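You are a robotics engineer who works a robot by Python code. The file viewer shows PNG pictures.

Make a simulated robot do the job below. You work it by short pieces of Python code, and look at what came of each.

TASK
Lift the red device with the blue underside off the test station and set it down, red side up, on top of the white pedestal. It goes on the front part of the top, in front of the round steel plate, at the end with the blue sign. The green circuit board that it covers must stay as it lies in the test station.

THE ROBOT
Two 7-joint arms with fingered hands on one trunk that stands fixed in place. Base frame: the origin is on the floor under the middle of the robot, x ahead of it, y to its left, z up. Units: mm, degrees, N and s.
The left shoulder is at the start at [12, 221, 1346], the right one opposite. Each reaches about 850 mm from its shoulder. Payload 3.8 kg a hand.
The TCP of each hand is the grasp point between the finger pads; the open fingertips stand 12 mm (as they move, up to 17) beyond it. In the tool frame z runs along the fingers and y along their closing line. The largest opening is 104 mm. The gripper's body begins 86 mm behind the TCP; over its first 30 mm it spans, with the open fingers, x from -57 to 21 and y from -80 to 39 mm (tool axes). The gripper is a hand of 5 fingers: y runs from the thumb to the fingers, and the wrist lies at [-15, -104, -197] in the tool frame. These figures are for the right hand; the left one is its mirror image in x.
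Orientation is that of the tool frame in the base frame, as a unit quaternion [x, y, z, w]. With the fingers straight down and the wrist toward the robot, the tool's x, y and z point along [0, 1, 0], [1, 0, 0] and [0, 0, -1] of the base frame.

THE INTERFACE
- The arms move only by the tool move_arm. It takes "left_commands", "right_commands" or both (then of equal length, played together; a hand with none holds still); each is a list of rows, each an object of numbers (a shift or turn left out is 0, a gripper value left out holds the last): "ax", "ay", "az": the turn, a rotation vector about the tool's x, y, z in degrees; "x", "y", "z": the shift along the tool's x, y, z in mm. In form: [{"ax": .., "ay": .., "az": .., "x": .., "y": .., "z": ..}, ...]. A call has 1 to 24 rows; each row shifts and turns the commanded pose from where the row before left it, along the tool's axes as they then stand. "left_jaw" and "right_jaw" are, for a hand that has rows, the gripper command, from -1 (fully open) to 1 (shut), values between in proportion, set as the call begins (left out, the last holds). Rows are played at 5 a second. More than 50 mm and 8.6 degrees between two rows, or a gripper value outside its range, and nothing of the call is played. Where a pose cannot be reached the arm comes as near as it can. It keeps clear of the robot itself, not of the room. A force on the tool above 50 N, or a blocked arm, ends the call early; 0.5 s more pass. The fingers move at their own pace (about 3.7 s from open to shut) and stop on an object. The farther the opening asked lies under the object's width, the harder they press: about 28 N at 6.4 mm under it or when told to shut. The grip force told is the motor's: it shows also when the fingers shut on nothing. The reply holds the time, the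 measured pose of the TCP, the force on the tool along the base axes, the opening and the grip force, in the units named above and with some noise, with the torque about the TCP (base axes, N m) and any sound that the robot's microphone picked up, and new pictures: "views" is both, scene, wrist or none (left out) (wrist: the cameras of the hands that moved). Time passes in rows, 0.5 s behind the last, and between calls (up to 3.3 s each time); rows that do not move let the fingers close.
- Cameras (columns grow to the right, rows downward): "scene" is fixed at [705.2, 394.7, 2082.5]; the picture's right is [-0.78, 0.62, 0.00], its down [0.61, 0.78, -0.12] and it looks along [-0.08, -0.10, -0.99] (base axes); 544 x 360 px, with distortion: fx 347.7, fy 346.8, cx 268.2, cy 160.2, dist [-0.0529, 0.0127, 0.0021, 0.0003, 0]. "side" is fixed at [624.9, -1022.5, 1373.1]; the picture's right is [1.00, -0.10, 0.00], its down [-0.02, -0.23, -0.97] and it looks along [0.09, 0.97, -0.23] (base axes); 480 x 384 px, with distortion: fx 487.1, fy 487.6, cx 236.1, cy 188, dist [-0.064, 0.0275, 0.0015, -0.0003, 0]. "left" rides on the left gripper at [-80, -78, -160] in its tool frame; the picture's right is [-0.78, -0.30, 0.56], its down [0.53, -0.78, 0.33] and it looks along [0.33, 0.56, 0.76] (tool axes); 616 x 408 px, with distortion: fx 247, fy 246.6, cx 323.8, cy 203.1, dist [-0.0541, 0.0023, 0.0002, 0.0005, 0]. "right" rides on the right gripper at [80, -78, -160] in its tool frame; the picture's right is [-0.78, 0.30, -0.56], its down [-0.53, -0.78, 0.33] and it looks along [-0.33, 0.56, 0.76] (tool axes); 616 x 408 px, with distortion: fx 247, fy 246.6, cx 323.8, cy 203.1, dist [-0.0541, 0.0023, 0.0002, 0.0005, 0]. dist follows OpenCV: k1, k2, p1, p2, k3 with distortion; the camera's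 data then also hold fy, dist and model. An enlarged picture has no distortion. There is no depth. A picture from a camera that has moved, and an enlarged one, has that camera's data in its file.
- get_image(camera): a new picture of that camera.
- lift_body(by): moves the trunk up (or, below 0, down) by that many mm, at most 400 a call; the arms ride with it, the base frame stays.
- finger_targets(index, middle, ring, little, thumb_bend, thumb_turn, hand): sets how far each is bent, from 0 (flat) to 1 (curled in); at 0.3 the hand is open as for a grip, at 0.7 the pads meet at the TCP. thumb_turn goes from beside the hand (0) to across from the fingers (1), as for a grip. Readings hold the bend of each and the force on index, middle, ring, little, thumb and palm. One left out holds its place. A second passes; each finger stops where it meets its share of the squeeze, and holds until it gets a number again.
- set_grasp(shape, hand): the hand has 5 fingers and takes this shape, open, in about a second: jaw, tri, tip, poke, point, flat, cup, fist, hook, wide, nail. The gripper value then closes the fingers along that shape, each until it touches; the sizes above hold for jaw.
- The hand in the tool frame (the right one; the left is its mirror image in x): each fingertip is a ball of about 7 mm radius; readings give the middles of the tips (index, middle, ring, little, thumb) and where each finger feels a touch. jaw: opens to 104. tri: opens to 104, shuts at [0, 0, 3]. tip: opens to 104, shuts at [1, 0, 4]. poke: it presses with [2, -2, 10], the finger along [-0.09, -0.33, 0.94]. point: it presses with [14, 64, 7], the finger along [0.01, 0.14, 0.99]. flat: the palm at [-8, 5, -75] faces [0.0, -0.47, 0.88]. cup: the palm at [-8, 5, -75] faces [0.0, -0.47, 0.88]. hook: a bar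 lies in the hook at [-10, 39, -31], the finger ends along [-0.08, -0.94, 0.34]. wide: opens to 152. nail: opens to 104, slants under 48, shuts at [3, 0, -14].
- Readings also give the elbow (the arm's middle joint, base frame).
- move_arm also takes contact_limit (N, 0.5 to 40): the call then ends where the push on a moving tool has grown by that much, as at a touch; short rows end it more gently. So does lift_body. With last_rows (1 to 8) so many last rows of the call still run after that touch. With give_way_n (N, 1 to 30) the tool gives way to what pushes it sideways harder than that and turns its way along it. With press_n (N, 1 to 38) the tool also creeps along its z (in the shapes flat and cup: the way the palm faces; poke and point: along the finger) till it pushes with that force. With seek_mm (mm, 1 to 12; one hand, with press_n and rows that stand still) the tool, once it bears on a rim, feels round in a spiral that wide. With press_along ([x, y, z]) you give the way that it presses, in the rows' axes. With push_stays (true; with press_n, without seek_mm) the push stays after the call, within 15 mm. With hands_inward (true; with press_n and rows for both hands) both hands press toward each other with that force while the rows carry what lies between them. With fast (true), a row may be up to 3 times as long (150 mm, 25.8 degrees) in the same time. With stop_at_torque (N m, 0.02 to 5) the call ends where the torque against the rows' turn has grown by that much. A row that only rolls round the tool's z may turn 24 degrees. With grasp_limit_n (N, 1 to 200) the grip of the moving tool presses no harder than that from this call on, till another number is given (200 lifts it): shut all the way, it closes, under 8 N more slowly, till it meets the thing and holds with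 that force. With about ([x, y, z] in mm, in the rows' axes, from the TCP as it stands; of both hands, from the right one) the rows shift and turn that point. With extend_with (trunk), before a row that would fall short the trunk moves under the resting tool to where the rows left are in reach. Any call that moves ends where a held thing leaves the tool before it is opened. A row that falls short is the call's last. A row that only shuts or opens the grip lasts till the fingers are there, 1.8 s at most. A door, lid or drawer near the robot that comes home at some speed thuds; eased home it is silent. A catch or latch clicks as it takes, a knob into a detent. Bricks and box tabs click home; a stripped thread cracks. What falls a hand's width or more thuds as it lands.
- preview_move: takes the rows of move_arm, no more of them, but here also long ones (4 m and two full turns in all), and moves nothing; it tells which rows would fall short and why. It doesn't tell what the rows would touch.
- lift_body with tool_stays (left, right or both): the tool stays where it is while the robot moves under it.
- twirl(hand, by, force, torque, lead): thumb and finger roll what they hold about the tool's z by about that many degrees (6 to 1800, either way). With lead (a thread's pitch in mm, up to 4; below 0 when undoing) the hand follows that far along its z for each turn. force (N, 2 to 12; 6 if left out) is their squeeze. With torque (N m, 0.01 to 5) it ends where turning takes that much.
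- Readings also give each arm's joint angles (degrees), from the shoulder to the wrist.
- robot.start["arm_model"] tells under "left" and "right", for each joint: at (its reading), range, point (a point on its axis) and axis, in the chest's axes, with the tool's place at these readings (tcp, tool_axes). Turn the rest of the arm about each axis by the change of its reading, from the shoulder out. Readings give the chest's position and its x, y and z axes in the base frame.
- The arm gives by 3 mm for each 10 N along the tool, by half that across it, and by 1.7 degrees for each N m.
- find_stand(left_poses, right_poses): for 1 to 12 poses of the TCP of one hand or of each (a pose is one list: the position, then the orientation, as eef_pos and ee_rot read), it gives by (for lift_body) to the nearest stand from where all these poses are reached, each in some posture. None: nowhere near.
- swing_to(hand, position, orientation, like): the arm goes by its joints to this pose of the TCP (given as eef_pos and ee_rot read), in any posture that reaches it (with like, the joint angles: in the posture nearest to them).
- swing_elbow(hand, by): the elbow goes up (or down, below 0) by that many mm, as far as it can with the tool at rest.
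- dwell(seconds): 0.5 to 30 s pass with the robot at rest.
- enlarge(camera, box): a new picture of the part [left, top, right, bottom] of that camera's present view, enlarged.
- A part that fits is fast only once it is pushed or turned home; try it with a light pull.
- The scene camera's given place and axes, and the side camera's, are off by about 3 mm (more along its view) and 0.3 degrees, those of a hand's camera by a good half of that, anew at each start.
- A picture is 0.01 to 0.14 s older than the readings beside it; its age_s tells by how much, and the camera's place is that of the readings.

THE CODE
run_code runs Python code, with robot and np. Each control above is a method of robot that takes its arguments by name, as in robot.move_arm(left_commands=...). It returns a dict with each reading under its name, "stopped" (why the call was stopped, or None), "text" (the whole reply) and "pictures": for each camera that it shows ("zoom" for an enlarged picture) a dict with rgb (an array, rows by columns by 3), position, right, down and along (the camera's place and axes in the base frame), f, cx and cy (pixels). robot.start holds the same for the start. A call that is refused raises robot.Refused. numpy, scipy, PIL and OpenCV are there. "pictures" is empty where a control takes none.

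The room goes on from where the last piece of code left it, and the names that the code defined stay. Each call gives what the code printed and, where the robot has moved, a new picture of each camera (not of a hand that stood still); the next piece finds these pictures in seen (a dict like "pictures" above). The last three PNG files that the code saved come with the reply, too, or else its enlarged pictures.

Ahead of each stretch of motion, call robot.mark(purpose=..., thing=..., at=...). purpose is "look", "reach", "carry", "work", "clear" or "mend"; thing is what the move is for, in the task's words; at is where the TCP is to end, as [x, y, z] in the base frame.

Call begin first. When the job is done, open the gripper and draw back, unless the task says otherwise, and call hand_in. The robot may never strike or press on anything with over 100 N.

Request:
begin()

```text
The code runs in /workdir/runs/start0.
time: 0.0
left_eef_pos: [308.6, 465.2, 1234.9]
left_ee_rot: [0.707, 0.707, 0.0, 0.0]
left_wrist_force: [-0.2, 0.3, -0.6]
left_torque: [0.01, -0.03, 0.01]
left_grip_width: 103.6
left_grasp_force: 0.0
left_shape: jaw
left_bend: [0.3, 0.3, 0.3, 0.3, 0.3, 0.97]
left_finger forces: [0.0, 0.0, 0.0, 0.0, 0.0, 0.0]
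left_fingertips: [[-5.8, 58.0, 3.0], [11.5, 59.0, 4.1], [27.6, 60.2, -0.3], [42.8, 56.7, -19.2], [0.5, -59.6, 2.3]]
left_joint angles: [-33.2, 57.3, 68.6, 126.4, 78.8, -92.3, 5.4]
left_elbow: [-56.8, 484.1, 1226.1]
right_eef_pos: [468.9, 16.9, 1266.8]
right_ee_rot: [0.707, 0.707, -0.001, -0.001]
right_wrist_force: [0.4, -0.2, -0.6]
right_torque: [0.0, 0.01, 0.0]
right_grip_width: 103.8
right_grasp_force: 0.0
right_shape: jaw
right_bend: [0.3, 0.3, 0.3, 0.3, 0.3, 0.97]
right_finger forces: [0.1, 0.0, 0.0, 0.0, 0.0, 0.1]
right_fingertips: [[5.9, 57.4, 3.2], [-11.1, 58.5, 3.9], [-27.8, 59.6, -0.2], [-42.9, 57.3, -19.3], [0.5, -59.5, 2.4]]
right_joint angles: [94.1, 22.6, -74.6, 103.1, -119.5, 97.6, -105.7]
right_elbow: [289.2, -309.6, 1371.6]
trunk travel left (down, up): [-416.0, 40.0]
chest position: [-28.5, 0.6, 1347.0]
chest axes: [[1.0, 0.0004, -0.0053], [-0.0004, 1.0, -0.0001], [0.0053, 0.0001, 1.0]]
at 0 s; pictures: scene, right, left, side
```

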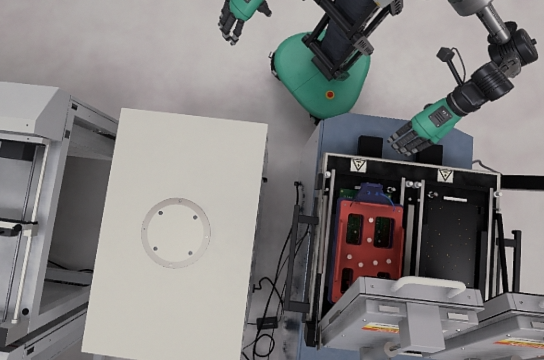

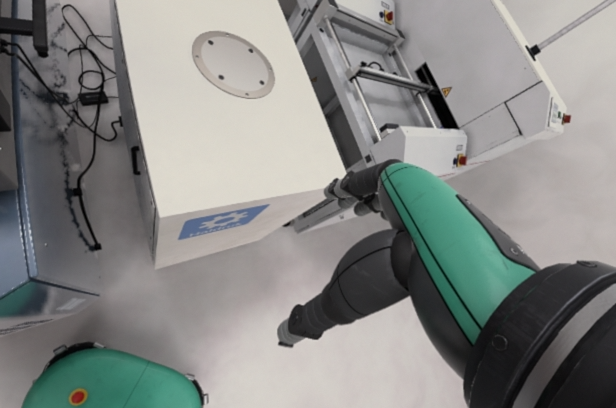

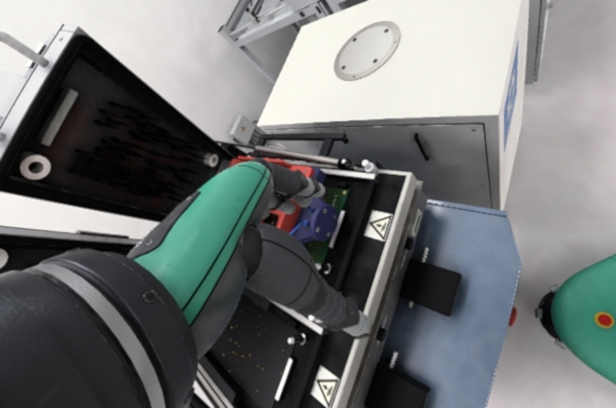

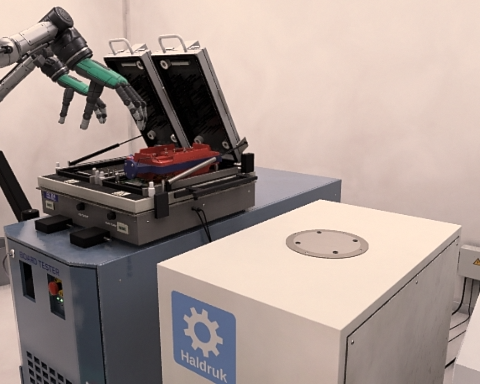

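```python
import numpy as np, cv2
from PIL import Image
print(robot.start.keys())
print(robot.start['arm_model'])
for k,v in robot.start['pictures'].items():
    print(k,{a:(b if a!='rgb' else b.shape) for a,b in v.items()})
z1=robot.enlarge(camera='scene',box=[310,170,430,310])
z2=robot.enlarge(camera='side',box=[110,125,240,205])
z3=robot.enlarge(camera='left',box=[220,130,380,290])
for z in (z1,z2,z3):
    print({a:(b if a!='rgb' else b.shape) for a,b in z['pictures']['zoom'].items()})
```

```text
dict_keys(['stopped', 'text', 'time', 'left_eef_pos', 'left_ee_rot', 'left_wrist_force', 'left_torque', 'left_grip_width', 'left_grasp_force', 'left_shape', 'left_bend', 'left_finger forces', 'left_fingertips', 'left_joint angles', 'left_elbow', 'right_eef_pos', 'right_ee_rot', 'right_wrist_force', 'right_torque', 'right_grip_width', 'right_grasp_force', 'right_shape', 'right_bend', 'right_finger forces', 'right_fingertips', 'right_joint angles', 'right_elbow', 'trunk travel left (down, up)', 'chest position', 'chest axes', 'pictures', 'arm_model'])
{'left': {'at': [-33.15, 57.32, 68.55, 126.41, 78.8, -92.34, 5.44], 'range': [[-66.0, 170.0], [-23.0, 147.0], [-147.0, 147.0], [2.0, 144.0], [-164.0, 164.0], [-115.0, 115.0], [-172.0, 172.0]], 'point': [[39.8, 151.9, 0.3], [39.8, 220.9, 0.3], [14.0, 294.7, -39.3], [-24.7, 481.6, -118.2], [61.6, 500.5, -54.3], [232.5, 479.2, 87.4], [265.9, 479.2, 43.7]], 'axis': [[0.0, -1.0, -0.0001], [0.8373, 0.0001, -0.5467], [0.2952, -0.8418, 0.452], [0.6111, -0.1973, -0.7666], [-0.7663, 0.0952, -0.6354], [-0.0759, -0.9954, -0.0577], [-0.6061, 0.0001, 0.7954]], 'slides': [False, False, False, False, False, False, False], 'tcp': [338.0, 464.2, -109.3], 'tool_axes': [[0.0004, 1.0, 0.0002], [1.0, -0.0004, 0.0054], [0.0054, 0.0002, -1.0]]}, 'right':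 {'at': [94.09, 22.56, -74.64, 103.06, -119.46, 97.62, -105.73], 'range': [[-66.0, 170.0], [-23.0, 147.0], [-147.0, 147.0], [2.0, 144.0], [-164.0, 164.0], [-115.0, 115.0], [-172.0, 172.0]], 'point': [[39.8, -152.2, 0.2], [39.8, -221.3, 0.2], [120.5, -254.9, 6.0], [319.2, -306.9, 28.1], [362.0, -211.9, 60.1], [391.6, 0.9, 119.9], [424.9, 0.9, 76.2]], 'axis': [[0.0, -1.0, -0.0001], [0.0714, 0.0001, -0.9974], [0.9211, -0.3836, 0.0659], [-0.1702, -0.2447, 0.9545], [0.1328, 0.9541, 0.2683], [-0.7665, 0.2705, -0.5825], [0.6052, 0.0007, -0.796]], 'slides': [False, False, False, False, False, False, False], 'tcp': [496.9, 16.0, -76.9], 'tool_axes': [[-0.0009, 1.0, 0.0002], [1.0, 0.0009, 0.0043], [0.0043, 0.0002, -1.0]]}}
scene {'position': array([ 705.2,  394.7, 2082.5]), 'right': array([-0.7849,  0.6196,  0.    ]), 'down': array([ 0.6148,  0.7788, -0.1245]), 'along': array([-0.0771, -0.0977, -0.9922]), 'f': 347.7, 'cx': 268.2, 'cy': 160.2, 'fy': 346.8, 'dist': array([-0.0529,  0.0127,  0.0021,  0.0003,  0.    ]), 'model': 'radial', 'age_s': 0.098, 'rgb': (360, 544, 3)}
right {'position': array([ 391.1,   95.6, 1426.4]), 'right': array([ 0.2961, -0.7757,  0.5572]), 'down': array([-0.777 , -0.5349, -0.3317]), 'along': array([ 0.5554, -0.3348, -0.7612]), 'f': 247.0, 'cx': 323.8, 'cy': 203.1, 'fy': 246.6, 'dist': array([-0.0541,  0.0023,  0.0002,  0.0005,  0.    ]), 'model': 'radial', 'age_s': 0.043, 'rgb': (408, 616, 3)}
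left {'position': array([ 230.2,  384.5, 1396.1]), 'right': array([-0.2945, -0.777 , -0.5563]), 'down': array([-0.7771,  0.5335, -0.3338]), 'along': array([ 0.5561,  0.3341, -0.761 ]), 'f': 247.0, 'cx': 323.8, 'cy': 203.1, 'fy': 246.6, 'dist': array([-0.0541,  0.0023,  0.0002,  0.0005,  0.    ]), 'model': 'radial', 'age_s': 0.043, 'rgb': (408, 616, 3)}
side {'position': array([  624.9, -1022.5,  1373.1]), 'right': array([ 0.9953, -0.0964,  0.    ]), 'down': array([-0.0223, -0.2307, -0.9728]), 'along': array([ 0.0938,  0.9682, -0.2317]), 'f': 487.1, 'cx': 236.1, 'cy': 188.0, 'fy': 487.6, 'dist': array([-0.064 ,  0.0275,  0.0015, -0.0003,  0.    ]), 'model': 'radial', 'age_s': 0.065, 'rgb': (384, 480, 3)}
{'position': array([ 705.2,  394.7, 2082.5]), 'right': array([-0.7849,  0.6196,  0.    ]), 'down': array([ 0.6148,  0.7788, -0.1245]), 'along': array([-0.0771, -0.0977, -0.9922]), 'f': 872.7, 'cx': 12.7, 'cy': -24.6, 'age_s': 0.098, 'rgb': (358, 544, 3)}
{'position': array([  624.9, -1022.5,  1373.1]), 'right': array([ 0.9953, -0.0964,  0.    ]), 'down': array([-0.0223, -0.2307, -0.9728]), 'along': array([ 0.0938,  0.9682, -0.2317]), 'f': 1790.1, 'cx': 465.7, 'cy': 277.0, 'age_s': 0.065, 'rgb': (384, 480, 3)}
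{'position': array([ 230.2,  384.5, 1396.1]), 'right': array([-0.2945, -0.777 , -0.5563]), 'down': array([-0.7771,  0.5335, -0.3338]), 'along': array([ 0.5561,  0.3341, -0.761 ]), 'f': 622.7, 'cx': 369.5, 'cy': 187.3, 'age_s': 0.043, 'rgb': (411, 616, 3)}
at 0 s; pictures: 002_zoom.png, 003_zoom.png, 004_zoom.png
```

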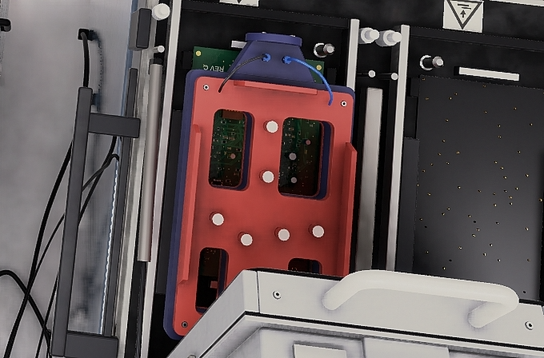

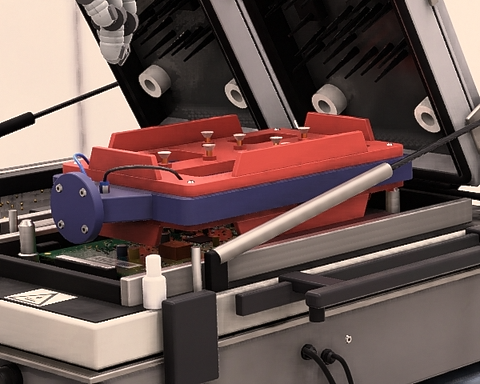

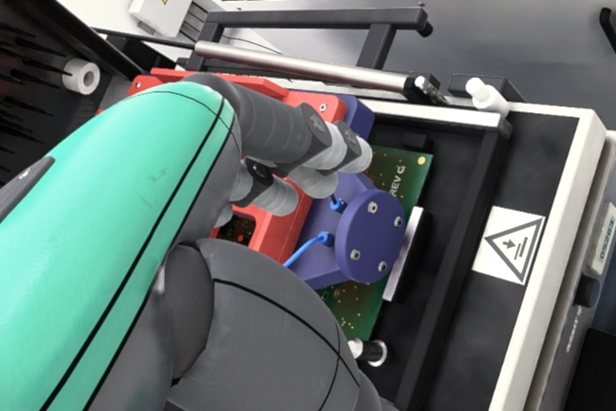

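```python
def ray(p,u,v):
    if 'dist' in p:
        K=np.array([[p['f'],0,p['cx']],[0,p['fy'],p['cy']],[0,0,1]])
        x,y=cv2.undistortPoints(np.array([[[u,v]]],float),K,np.array(p['dist']))[0,0]
    else:
        x=(u-p['cx'])/p['f']; y=(v-p['cy'])/p['f']
    d=x*np.array(p['right'])+y*np.array(p['down'])+np.array(p['along'])
    return np.array(p['position'],float),d/np.linalg.norm(d)
def tri(*rs):
    A=np.zeros((3,3));b=np.zeros(3)
    for o,d in rs:
        M=np.eye(3)-np.outer(d,d);A+=M;b+=M@o
    X=np.linalg.solve(A,b)
    return X,[round(float(np.linalg.norm(np.cross(X-o,d))),1) for o,d in rs]
def atz(r,z):
    o,d=r;return o+d*(z-o[2])/d[2]
def proj(p,X):
    X=np.atleast_2d(X)-p['position']
    c=np.stack([X@p['right'],X@p['down'],X@p['along']],1)
    if 'dist' in p:
        K=np.array([[p['f'],0,p['cx']],[0,p['fy'],p['cy']],[0,0,1]])
        return cv2.projectPoints(c,np.zeros(3),np.zeros(3),K,np.array(p['dist']))[0][:,0]
    return np.stack([p['cx']+p['f']*c[:,0]/c[:,2],p['cy']+p['f']*c[:,1]/c[:,2]],1)
def up(p,s=2):
    q=dict(p);q['rgb']=cv2.resize(p['rgb'],None,fx=s,fy=s,interpolation=cv2.INTER_CUBIC)
    q['f']=p['f']*s
    if 'fy' in p:q['fy']=p['fy']*s
    q['cx']=(p['cx']+.5)*s-.5;q['cy']=(p['cy']+.5)*s-.5
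    return q
def zoom(cam,box,name,s=2,gamma=0.8):
    q=up(robot.enlarge(camera=cam,box=box)['pictures']['zoom'],s)
    Image.fromarray((255*(q['rgb']/255.)**gamma).astype(np.uint8)).save(name+'.png');return q
np.set_printoptions(precision=1,suppress=True)
S0=robot.start['pictures']
A=zoom('scene',[325,175,415,235],'A')
B=zoom('side',[118,140,188,196],'B')
C=zoom('side',[165,135,235,191],'C')
```

```text
at 0 s; pictures: A.png, B.png, C.png
```

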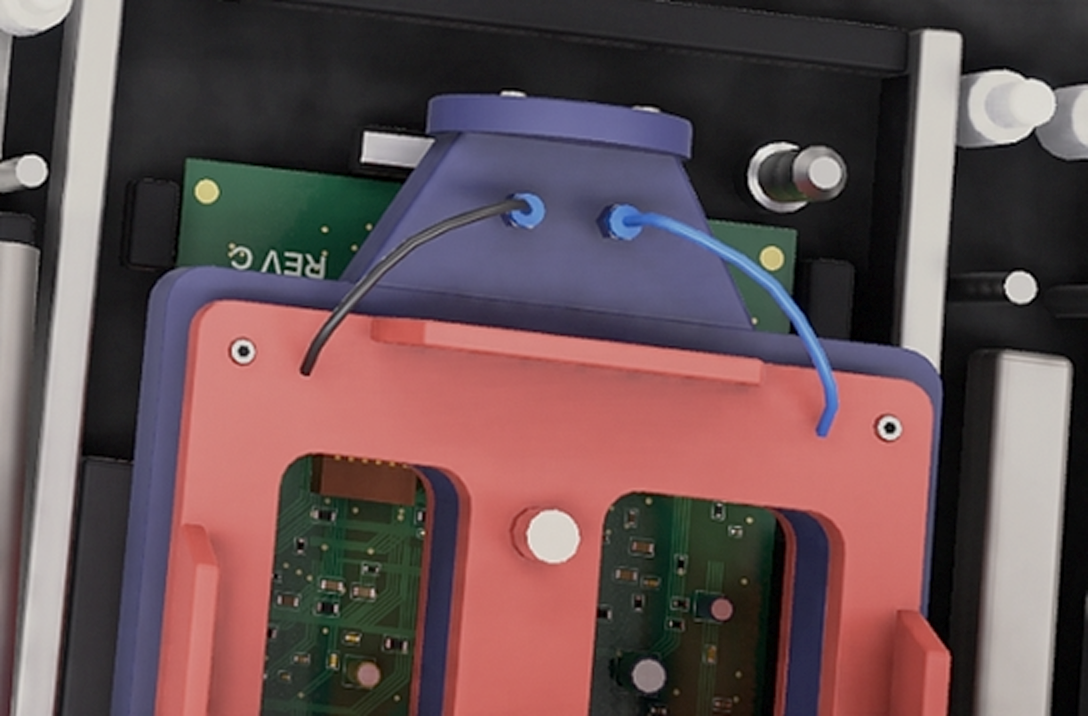

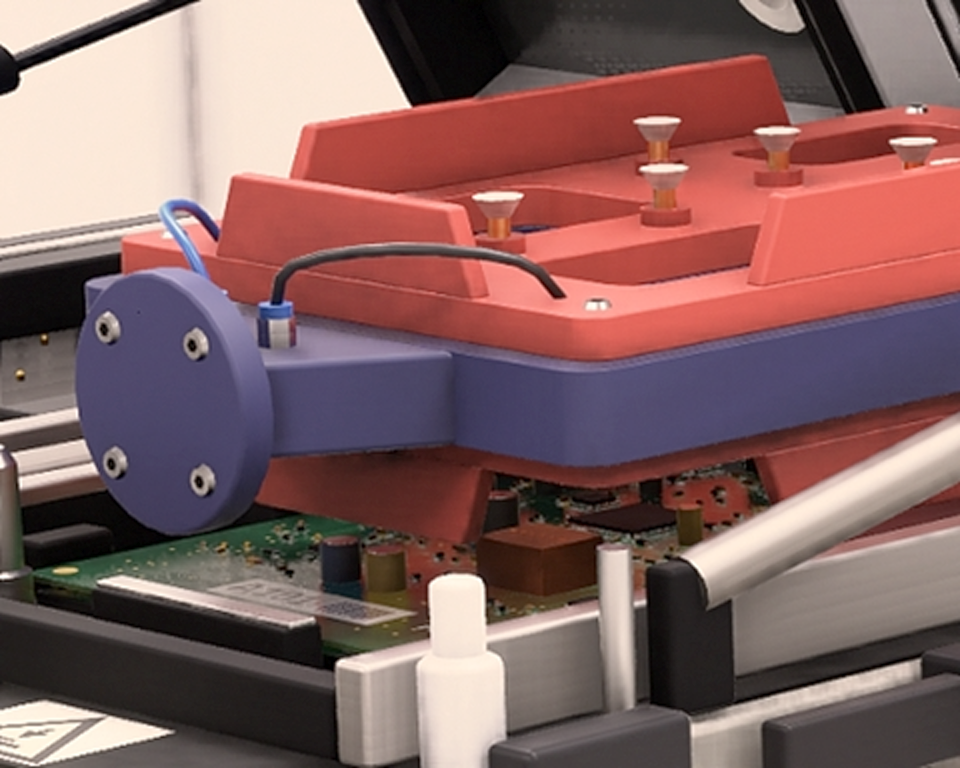

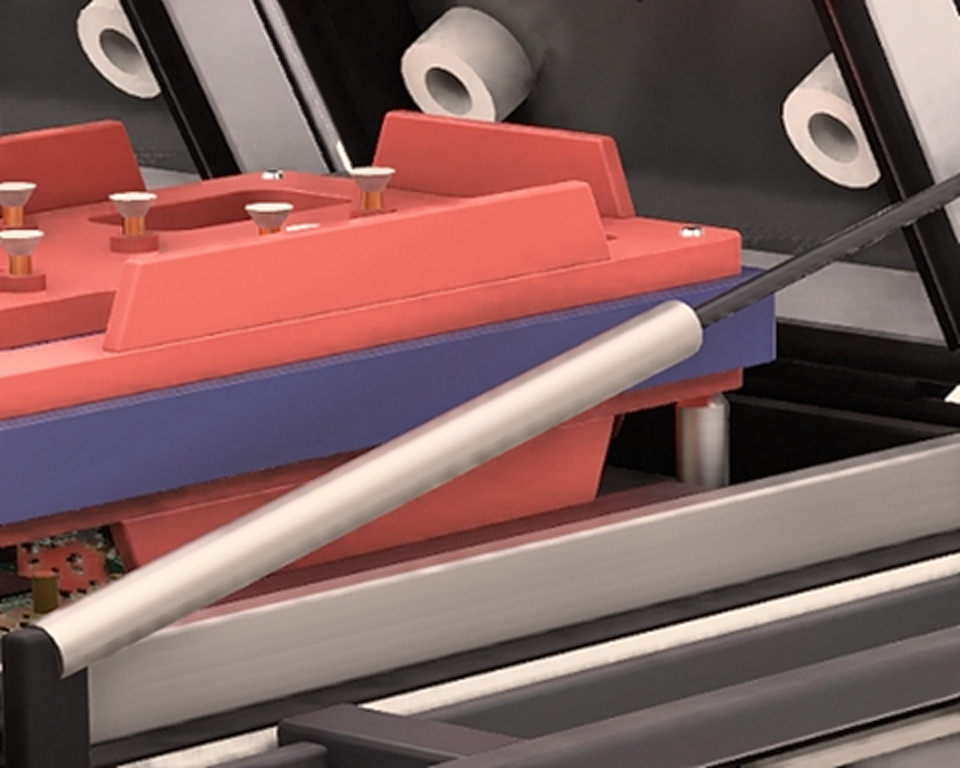

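```python
P={}
P['scr_nr']=tri(ray(A,243,351),ray(B,597,303))
P['scr_nl']=tri(ray(A,888,427),ray(B,170,234))
P['cup1']=tri(ray(A,553,536),ray(B,497,196))
P['fit_r']=tri(ray(A,527,209),ray(B,275,304))
P['wall_n_r']=tri(ray(A,425,333),ray(B,455,205))
P['wall_n_l']=tri(ray(A,760,371),ray(B,240,175))
P['wall_r_n']=tri(ray(A,205,567),ray(B,777,196))
P['wall_l_n']=tri(ray(A,936,652),ray(B,309,125))
P['fl_top']=tri(ray(A,575,116),ray(B,172,268))
P['pcb_l']=tri(ray(A,771,258),ray(B,66,571))
P['pin_r']=tri(ray(A,30,171),ray(B,614,548))
for k,v in P.items():print(k,v)
D=zoom('scene',[320,225,420,305],'D')
E=zoom('scene',[280,140,544,360],'E')
F=zoom('side',[30,20,280,250],'F')
```

```text
scr_nr (array([ 535.5,  531.5, 1092.6]), [0.7, 0.7])
scr_nl (array([ 424.9,  641. , 1091.9]), [1.5, 1.5])
cup1 (array([ 507.9,  608. , 1105.8]), [1.0, 1.0])
fit_r (array([ 459.3,  548.1, 1090.6]), [1.0, 1.0])
wall_n_r (array([ 502.2,  551.9, 1112.9]), [1.2, 1.2])
wall_n_l (array([ 446.1,  607.6, 1112. ]), [1.1, 1.1])
wall_r_n (array([ 577.6,  561.7, 1112.4]), [1.0, 1.0])
wall_l_n (array([ 456.2,  682. , 1112.6]), [1.4, 1.4])
fl_top (array([ 437.8,  536.6, 1101.4]), [1.7, 1.7])
pcb_l (array([ 398.8,  608.9, 1013.5]), [1.0, 1.0])
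pin_r (array([ 540.9,  469.9, 1047. ]), [0.8, 0.8])
at 0 s; pictures: D.png, E.png, F.png
```

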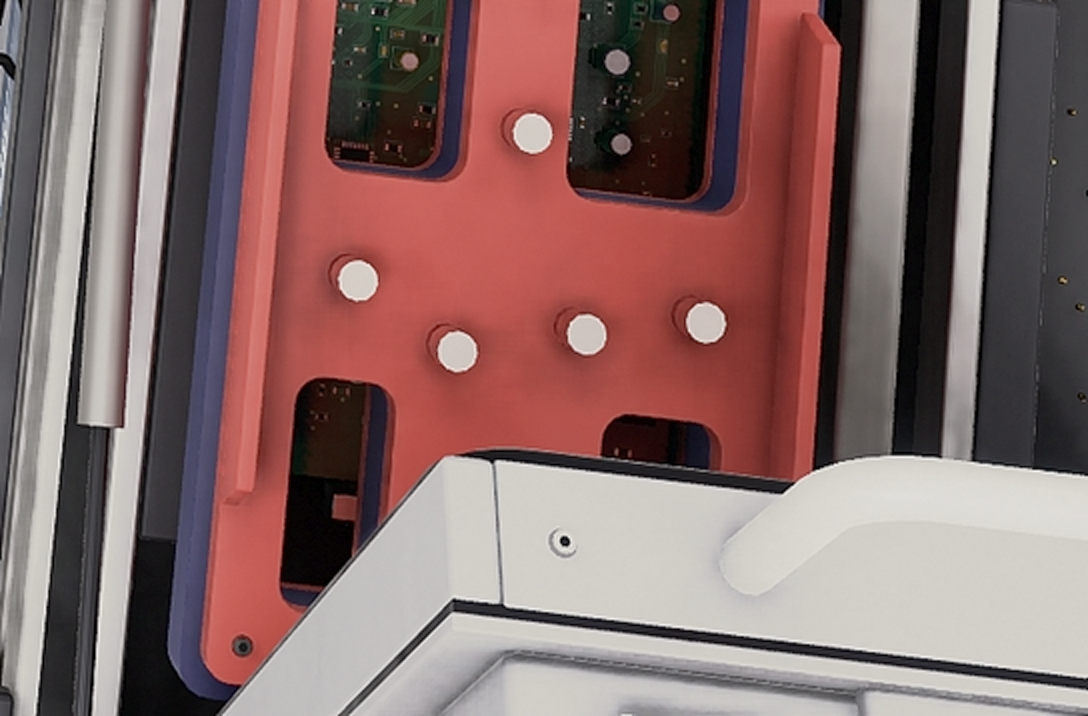

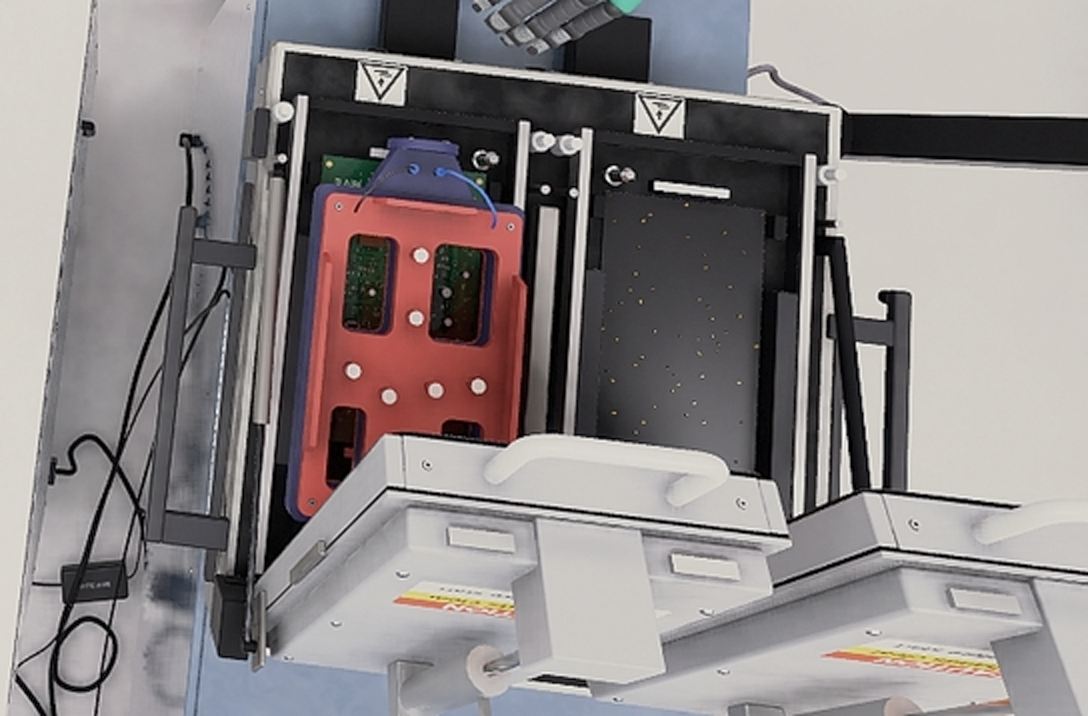

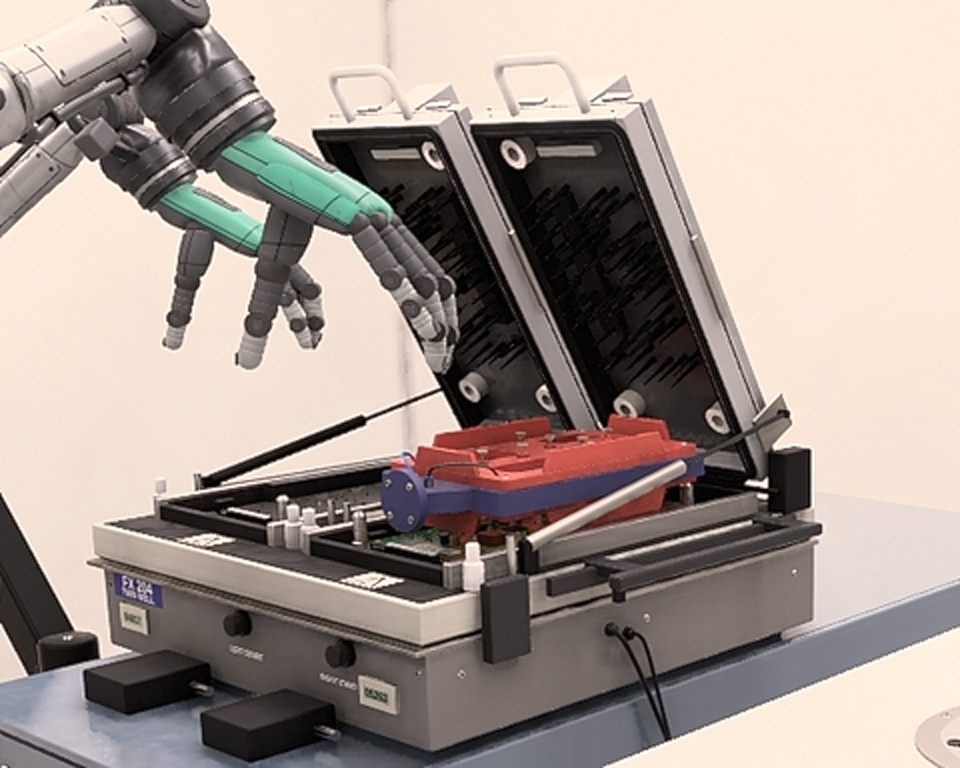

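```python
P['scr_fr']=tri(ray(D,242,646),ray(C,691,231))
P['wall_r_f']=tri(ray(D,245,490),ray(C,583,182))
P['lid_r']=tri(ray(E,385,435),ray(F,627,120))
P['lid_l']=tri(ray(E,772,479),ray(F,470,125))
for k in ['scr_fr','wall_r_f','lid_r','lid_l']:print(k,P[k])
G=zoom('scene',[60,90,300,360],'G',gamma=1.3)
H=zoom('side',[145,180,475,384],'H',gamma=1.3)
I=zoom('left',[280,175,360,265],'I')
```

```text
scr_fr (array([ 718.4,  713.4, 1093.5]), [0.5, 0.5])
wall_r_f (array([ 688.3,  672. , 1113.2]), [0.1, 0.1])
lid_r (array([ 658.3,  601.5, 1431.5]), [1.1, 1.1])
lid_l (array([ 497.3,  758.5, 1431.2]), [0.8, 0.8])
at 0 s; pictures: G.png, H.png, I.png
```

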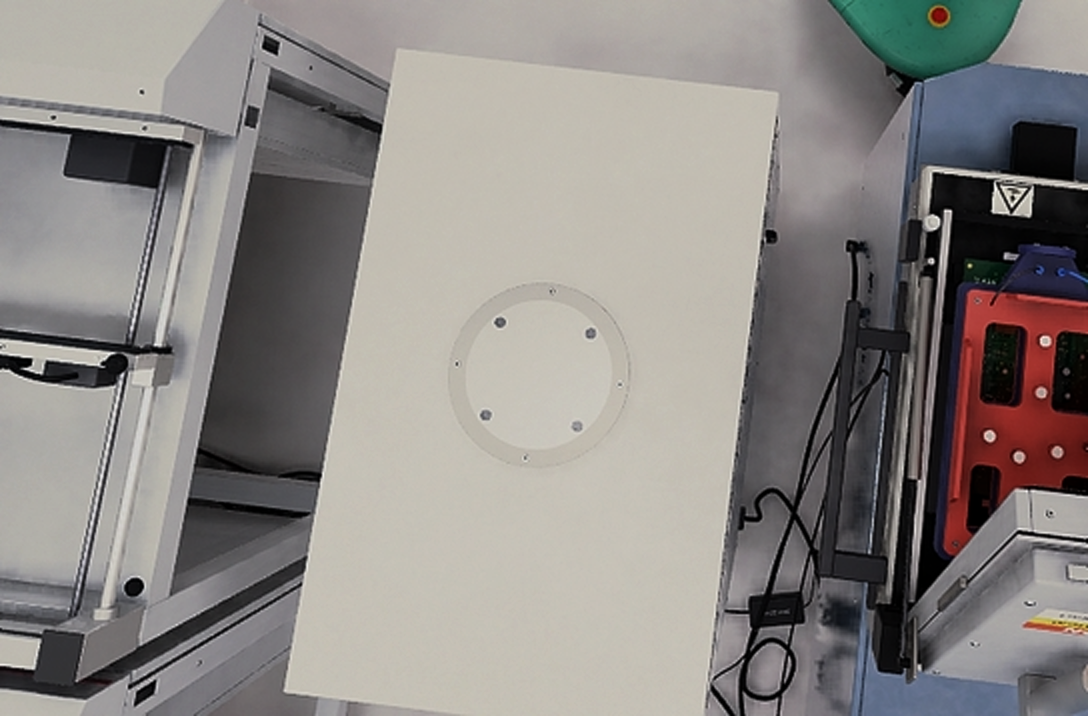

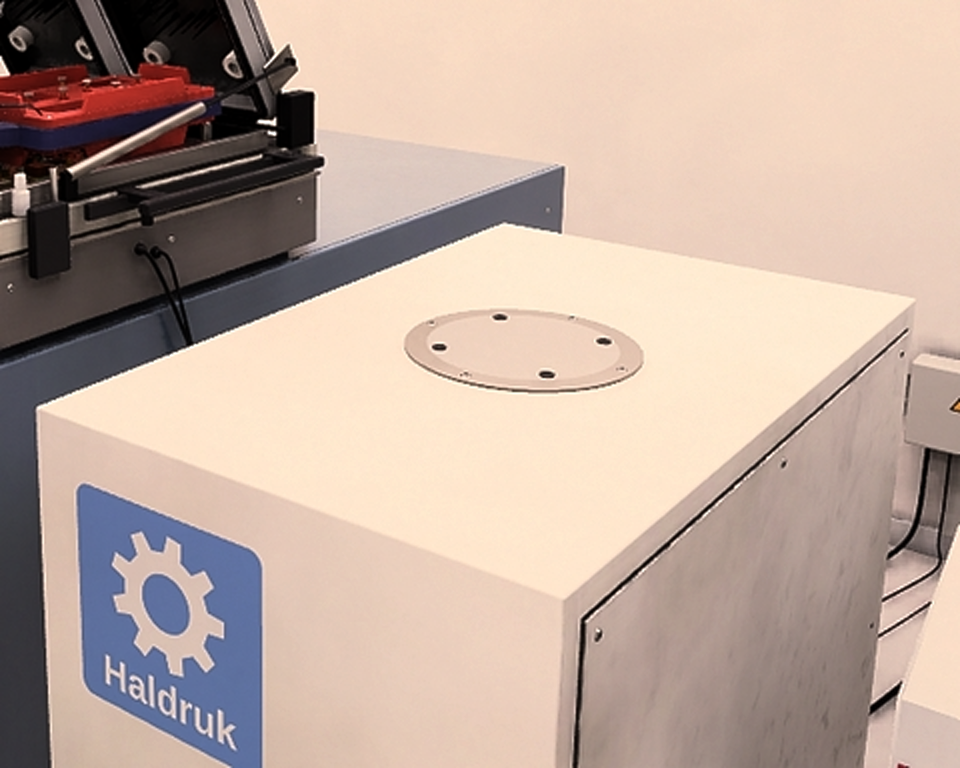

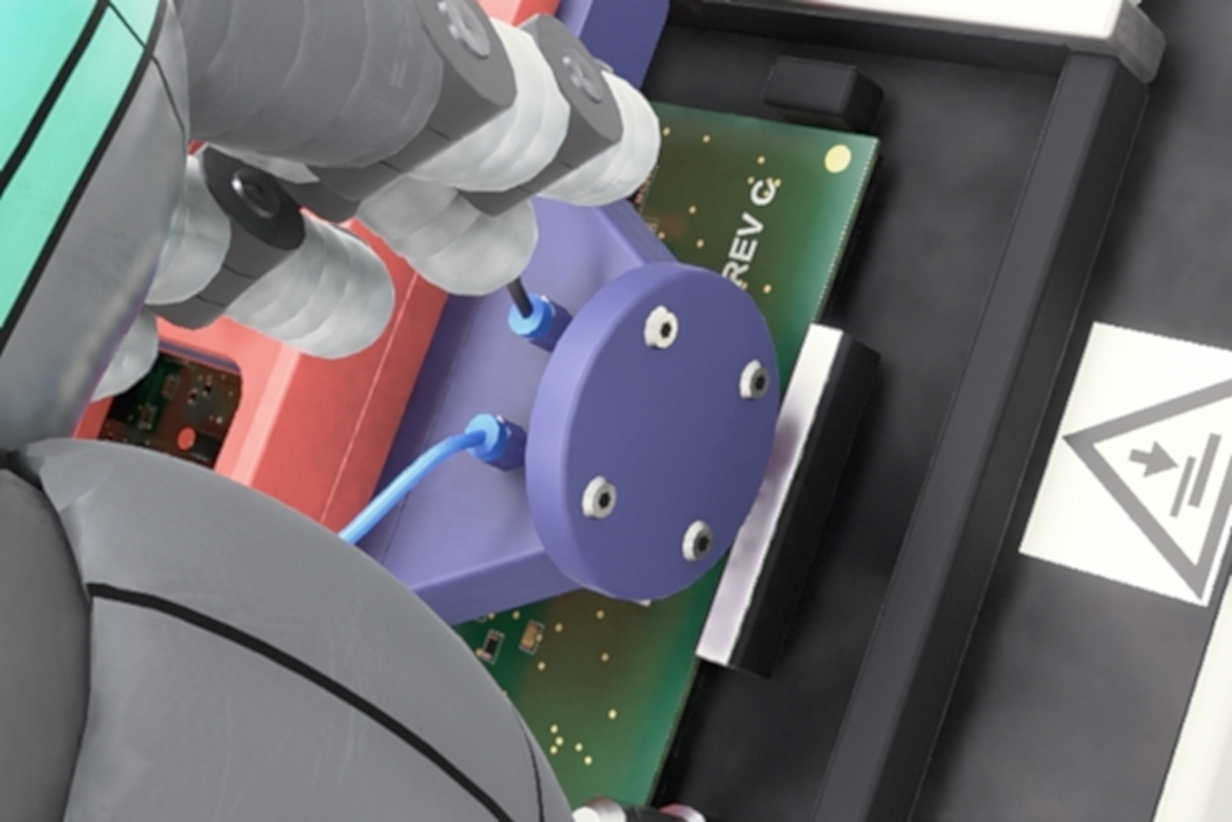

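```python
P['ped_nl']=tri(ray(G,778,93),ray(H,38,407))
P['ped_nr']=tri(ray(G,397,48),ray(H,565,600))
P['ped_fr']=tri(ray(G,285,692),ray(H,914,298))
P['h1']=tri(ray(G,590,333),ray(H,439,347))
P['h2']=tri(ray(G,500,322),ray(H,547,374))
P['h3']=tri(ray(G,486,415),ray(H,604,341))
P['h4']=tri(ray(G,577,426),ray(H,500,317))
P['fs_tr']=tri(ray(I,665,330),ray(B,194,345))
P['fs_br']=tri(ray(I,759,382),ray(B,201,481))
P['fs_tl']=tri(ray(I,603,499),ray(B,105,328))
P['fs_bl']=tri(ray(I,702,542),ray(B,113,463))
P['fit_r2']=tri(ray(I,527,316),ray(B,275,304),ray(A,527,209))
P['pcb_r']=tri(ray(I,838,158),ray(A,206,191))
O=(P['scr_nr'][0]+P['scr_nl'][0])/2;O[2]=0
ang=np.radians(45)
U=np.array([np.cos(ang),np.sin(ang),0]);V=np.array([-np.sin(ang),np.cos(ang),0]);Z=np.array([0,0,1.])
RD=np.stack([U,V,Z],1)
def dev(X):return (np.array(X)-O)@RD
def base(x):return O+np.array(x)@RD.T
print(O)
for k,v in P.items():print(k,v[0],dev(v[0]),v[1])
def s(name,p,u,v,z):print(name,dev(atz(ray(p,u,v),z)))
for n,u,v in [('winR near',370,458),('winR out',272,560),('winR in',466,560),('winL near',720,499),('winL in',598,600),('winL out',840,620),('red near',300,306),('red right',183,440),('red left',928,520),('wall n base r',373,330)]:s(n,A,u,v,1091)
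for n,u,v in [('winR far',400,176),('winL far',660,206),('win2R near',345,380),('win2R out',290,470),('win2R in',392,470),('win2R far',300,605),('win2L in',602,445),('red far',235,685)]:s(n,D,u,v,1091)
for n,u,v in [('cup2',532,133),('cup3',358,280),('cup4',457,351),('cup5',586,334),('cup6',706,322)]:s(n,D,u,v,1106)
for n,u,v in [('neck r0',463,134),('neck r1',368,284),('neck l0',680,160),('neck l1',752,328),('blue r',165,330),('blue l',940,400)]:s(n,A,u,v,1080)
for n,u,v in [('fl r',428,115),('fl l',692,140)]:s(n,A,u,v,1070)
s('plate front',G,550,282,P['h1'][0][2])
```

```text
[480.2 586.3   0. ]
scr_nr [ 535.5  531.5 1092.6] [   0.3  -77.8 1092.6] [0.7, 0.7]
scr_nl [ 424.9  641.  1091.9] [  -0.3   77.8 1091.9] [1.5, 1.5]
cup1 [ 507.9  608.  1105.8] [  34.9   -4.2 1105.8] [1.0, 1.0]
fit_r [ 459.3  548.1 1090.6] [ -41.8  -12.2 1090.6] [1.0, 1.0]
wall_n_r [ 502.2  551.9 1112.9] [  -8.7  -39.9 1112.9] [1.2, 1.2]
wall_n_l [ 446.1  607.6 1112. ] [  -9.    39.2 1112. ] [1.1, 1.1]
wall_r_n [ 577.6  561.7 1112.4] [  51.5  -86.3 1112.4] [1.0, 1.0]
wall_l_n [ 456.2  682.  1112.6] [  50.7   84.7 1112.6] [1.4, 1.4]
fl_top [ 437.8  536.6 1101.4] [ -65.1   -5.2 1101.4] [1.7, 1.7]
pcb_l [ 398.8  608.9 1013.5] [ -41.6   73.6 1013.5] [1.0, 1.0]
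pin_r [ 540.9  469.9 1047. ] [ -39.3 -125.2 1047. ] [0.8, 0.8]
scr_fr [ 718.4  713.4 1093.5] [ 258.4  -78.6 1093.5] [0.5, 0.5]
wall_r_f [ 688.3  672.  1113.2] [ 207.8  -86.5 1113.2] [0.1, 0.1]
lid_r [ 658.3  601.5 1431.5] [ 136.7 -115.2 1431.5] [1.1, 1.1]
lid_l [ 497.3  758.5 1431.2] [ 133.9  109.7 1431.2] [0.8, 0.8]
ped_nl [535.2 175.6 889.5] [-251.5 -329.3  889.5] [0.3, 0.3]
ped_nr [ 907.3 -198.3  887.7] [-252.7 -856.7  887.7] [1.8, 1.8]
ped_fr [1495.2  393.9  892.7] [ 581.7 -853.8  892.7] [2.4, 2.4]
h1 [927.6 276.1 897.3] [  97.1 -535.7  897.3] [0.5, 0.5]
h2 [1012.3  191.6  897.3] [  97.2 -655.4  897.3] [1.3, 1.3]
h3 [1096.8  276.4  897.4] [ 216.9 -655.1  897.4] [1.6, 1.6]
h4 [1012.1  360.6  897.8] [ 216.5 -535.7  897.8] [1.0, 1.0]
fs_tr [ 441.8  523.3 1085.8] [ -71.6  -17.4 1085.8] [0.1, 0.1]
fs_br [ 441.9  523.3 1053.5] [ -71.6  -17.5 1053.5] [0.0, 0.0]
fs_tl [ 418.8  545.7 1086.2] [ -72.    14.7 1086.2] [0.1, 0.1]
fs_bl [ 419.   545.8 1053.7] [ -71.9   14.6 1053.7] [0.1, 0.1]
fit_r2 [ 459.2  547.5 1090.2] [ -42.3  -12.5 1090.2] [0.9, 1.0, 1.2]
pcb_r [ 503.8  504.2 1012.5] [ -41.4  -74.7 1012.5] [0.7, 0.7]
winR near [  22.6  -45.5 1091. ]
winR out [  49.3  -66.7 1091. ]
winR in [  43.9  -20.7 1091. ]
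winL near [  22.5   38.4 1091. ]
winL in [  49.6   11.3 1091. ]
winL out [  47.5   68.9 1091. ]
red near [ -11.5  -65.3 1091. ]
red right [  23.6  -90.4 1091. ]
red left [  21.6   88.1 1091. ]
wall n base r [  -7.8  -47.4 1091. ]
winR far [ 109.7  -41.6 1091. ]
winL far [ 109.3   41.7 1091. ]
win2R near [ 174.8  -53.5 1091. ]
win2R out [ 204.3  -68.3 1091. ]
win2R in [ 200.6  -36.3 1091. ]
win2R far [ 244.8  -61.4 1091. ]
win2L in [ 185.2   29.1 1091. ]
red far [ 271.2  -79.5 1091. ]
cup2 [  90.3   -5.2 1106. ]
cup3 [ 141.7  -55.7 1106. ]
cup4 [ 159.6  -23.1 1106. ]
cup5 [ 149.8   16.6 1106. ]
cup6 [ 141.7   53.6 1106. ]
neck r0 [ -58.1  -26.9 1080. ]
neck r1 [ -19.1  -46.8 1080. ]
neck l0 [ -58.    26.2 1080. ]
neck l1 [ -19.4   46.7 1080. ]
blue r [  -2.3  -94.9 1080. ]
blue l [  -7.4   93.3 1080. ]
fl r [ -62.6  -33.2 1070. ]
fl l [ -64.1   32.  1070. ]
plate front [  37.3 -597.   897.3]
at 0 s; pictures: none, as the robot has not moved
```

```python
from scipy.spatial.transform import Rotation as Rot
def Rdown(head):
    a=np.radians(head);y=np.array([np.cos(a),np.sin(a),0]);z=-Z
    return np.stack([np.cross(y,z),y,z],1)
def pose(p,R):return [float(x) for x in p]+[float(x) for x in Rot.from_matrix(R).as_quat()]
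def rv(ax,deg):return Rot.from_rotvec(np.array(ax,float)*np.radians(deg)).as_matrix()
def fs(*ps):
    try:
        r=robot.find_stand(left_poses=[pose(*p) for p in ps]);return r['text']
    except robot.Refused as e:return 'REF '+str(e)
print('opt2',fs((base([92,-5,1070]),Rdown(135))))
print('opt1',fs((base([69,-5,1070]),Rdown(-45))))
print('diagA',fs((base([142,4,1075]),Rdown(84))))
print('diagB',fs((base([142,-12,1075]),Rdown(7))))
print('web',fs((base([142,40,1075]),Rdown(45))))
for v in (-500,-580):
  for h in (45,-135,-6,-83,-45):
    print('place',v,h,fs((base([-107,v,935]),Rdown(h))))
```

```text
opt2 by: None
opt1 by: None
diagA by: None
diagB by: None
web by: None
place -500 45 by: None
place -500 -135 by: None
place -500 -6 by: -400.0
place -500 -83 by: None
place -500 -45 by: None
place -580 45 by: None
place -580 -135 by: None
place -580 -6 by: None
place -580 -83 by: None
place -580 -45 by: None
at 0 s; pictures: scene, side
```

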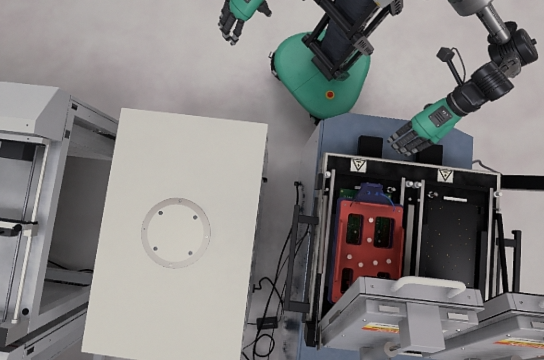

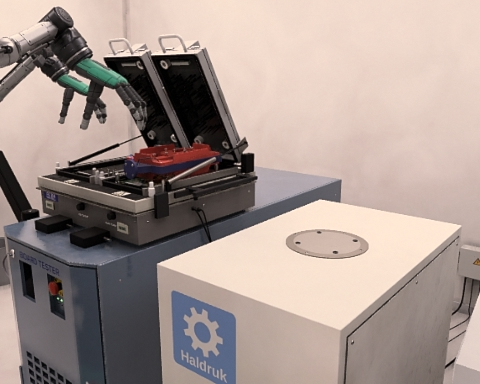

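```python
from scipy.optimize import least_squares
AM=robot.start['arm_model']
CH0=(np.array(robot.start['chest position']),np.array(robot.start['chest axes']).T)
def rod(a,t):
    K=np.array([[0,-a[2],a[1]],[a[2],0,-a[0]],[-a[1],a[0],0]]);return np.eye(3)+np.sin(t)*K+(1-np.cos(t))*K@K
_M={h:(np.array(AM[h]['at']),np.array(AM[h]['point']),np.array([np.array(a)/np.linalg.norm(a) for a in AM[h]['axis']]),np.array(AM[h]['tcp']),np.array(AM[h]['tool_axes']).T,np.array(AM[h]['range'])) for h in AM}
def fk(q,h='left',ch=None):
    ch=ch or CH0
    at,pt,ax,tcp,TA,_=_M[h]
    R=ch[1].copy();t=ch[0].copy();pts=[]
    for i in range(7):
        pts.append(R@pt[i]+t)
        Ri=rod(ax[i],np.radians(q[i]-at[i]))
        t=t+R@(pt[i]-Ri@pt[i]);R=R@Ri
    return R@tcp+t,R@TA,np.array(pts)
p,R,pts=fk(AM['left']['at']);print(p,R,pts)
p,R,pts=fk([90,0,0,2,0,0,0]);print(p,R.round(2),pts,np.linalg.norm(pts[5]-pts[1]))
for e in (2,10,20,30,40):
    p,R,pts=fk([90,0,0,e,0,0,0]);print(e,np.linalg.norm(pts[5]-pts[1]))
import time
for z in (1150,1070,1000,935,850):
    t=time.time();out=[]
    for x in (600,650,700,725,750,775,800,825):
        out.append((x,fs((np.array([x,221,z]),Rdown(0)))[4:]))
    print(z,out,round(time.time()-t))
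```

```text
[ 308.7  464.9 1235.9] [[ 0.  1.  0.]
 [ 1.  0.  0.]
 [ 0.  0. -1.]] [[  11.2  152.5 1347.1]
 [  11.2  221.5 1347.1]
 [ -14.8  295.3 1307.6]
 [ -54.   482.2 1228.9]
 [  32.6  501.1 1292.3]
 [ 204.3  479.9 1433.1]
 [ 237.4  479.9 1389.2]]
[ 853.5  206.9 1326.5] [[-0.   0.6  0.8]
 [ 1.   0.   0. ]
 [-0.   0.8 -0.6]] [[  11.2  152.5 1347.1]
 [  11.2  221.5 1347.1]
 [  98.9  221.6 1346.7]
 [ 303.4  221.7 1375.1]
 [ 409.2  221.8 1348.6]
 [ 632.1  221.8 1355.3]
 [ 687.1  221.9 1357. ]] 620.9522587547364
2 620.9522587547364
10 622.8201206921914
20 620.9023576013824
30 614.2749480627235
40 602.9888502107632
1150 [(600, '0.0'), (650, '0.0'), (700, '0.0'), (725, 'None'), (750, 'None'), (775, 'None'), (800, 'None'), (825, 'None')] 1
1070 [(600, '0.0'), (650, '-200.0'), (700, '-200.0'), (725, '-200.0'), (750, 'None'), (775, 'None'), (800, 'None'), (825, 'None')] 1
1000 [(600, '-100.0'), (650, '-200.0'), (700, '-300.0'), (725, '-300.0'), (750, '-300.0'), (775, 'None'), (800, 'None'), (825, 'None')] 1
935 [(600, '-100.0'), (650, '-200.0'), (700, '-300.0'), (725, '-300.0'), (750, '-400.0'), (775, '-400.0'), (800, 'None'), (825, 'None')] 1
850 [(600, '-200.0'), (650, '-200.0'), (700, '-300.0'), (725, '-400.0'), (750, '-400.0'), (775, '-400.0'), (800, '-400.0'), (825, 'None')] 1
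at 0 s; pictures: scene, side
```

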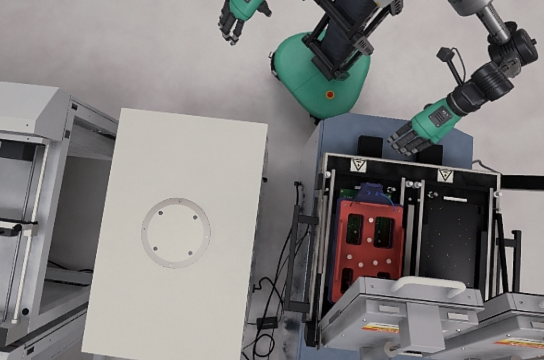

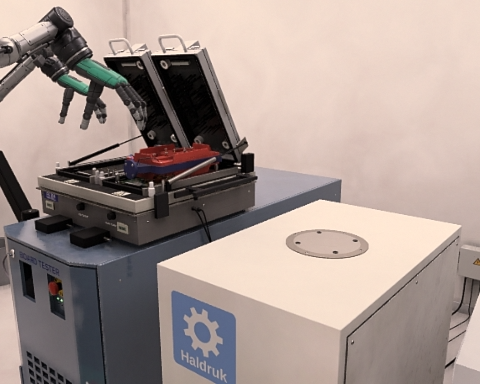

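```python
J=zoom('side',[60,50,160,135],'J')
K_=zoom('scene',[380,95,470,165],'K')
def Rgr(th,head=45):
    a=np.radians(head);u=np.array([np.cos(a),np.sin(a),0]);y=np.cross(Z,u);t=np.radians(th)
    z=np.sin(t)*u-np.cos(t)*Z
    return np.stack([np.cross(y,z),y,z],1)
for th in (15,20,25,30,35):
    print(th,fs((base([92,-5,1078]),Rgr(th)),(base([92,-5,1140]),Rgr(th))),[fs((base([-107,v,942]),Rgr(th,-45))) for v in (-520,-580)],
      fs((base([92,-5,1078]),Rgr(th)),(base([92,-5,1130]),Rgr(th)),(base([-107,-540,942]),Rgr(th,-45))))
# shoulder positions by trunk height
data={}
for z in range(700,1400,40):
    for tgt in (0,-100,-200,-300,-400):
        lo,hi=560,860
        def ok(x):
            r=fs((np.array([x,221,z]),Rdown(0)))[4:];return (r!='None' and float(r)>=tgt),r
        if abs((z+197)-(1346+tgt))>130 or not ok(lo)[0]:continue
        for i in range(7):
            m=(lo+hi)/2
            if ok(m)[0]:lo=m
            else:hi=m
        if float(ok(lo)[1])==tgt:data.setdefault(tgt,[]).append((round(lo-104),z+197))
print(data)
```

```text
15 by: None ['by: -400.0', 'by: None'] by: None
20 by: None ['by: -400.0', 'by: None'] by: None
25 by: None ['by: -400.0', 'by: -400.0'] by: None
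30 by: -200.0 ['by: -400.0', 'by: -400.0'] by: -200.0
35 by: -200.0 ['by: -400.0', 'by: -400.0'] by: -300.0
{-400: [(735, 897), (733, 937), (728, 977), (721, 1017), (711, 1057)], -300: [(590, 937), (594, 977), (597, 1017), (597, 1057), (592, 1097), (646, 1137)], -200: [(540, 1017), (550, 1057), (554, 1097), (557, 1137), (554, 1177), (550, 1217), (632, 1257)], -100: [(517, 1137), (524, 1177), (526, 1217), (529, 1257), (538, 1297), (608, 1337)], 0: [(498, 1217), (505, 1257), (512, 1297), (524, 1337), (601, 1377), (599, 1417), (592, 1457)]}
at 0 s; pictures: scene, side, J.png, K.png
```

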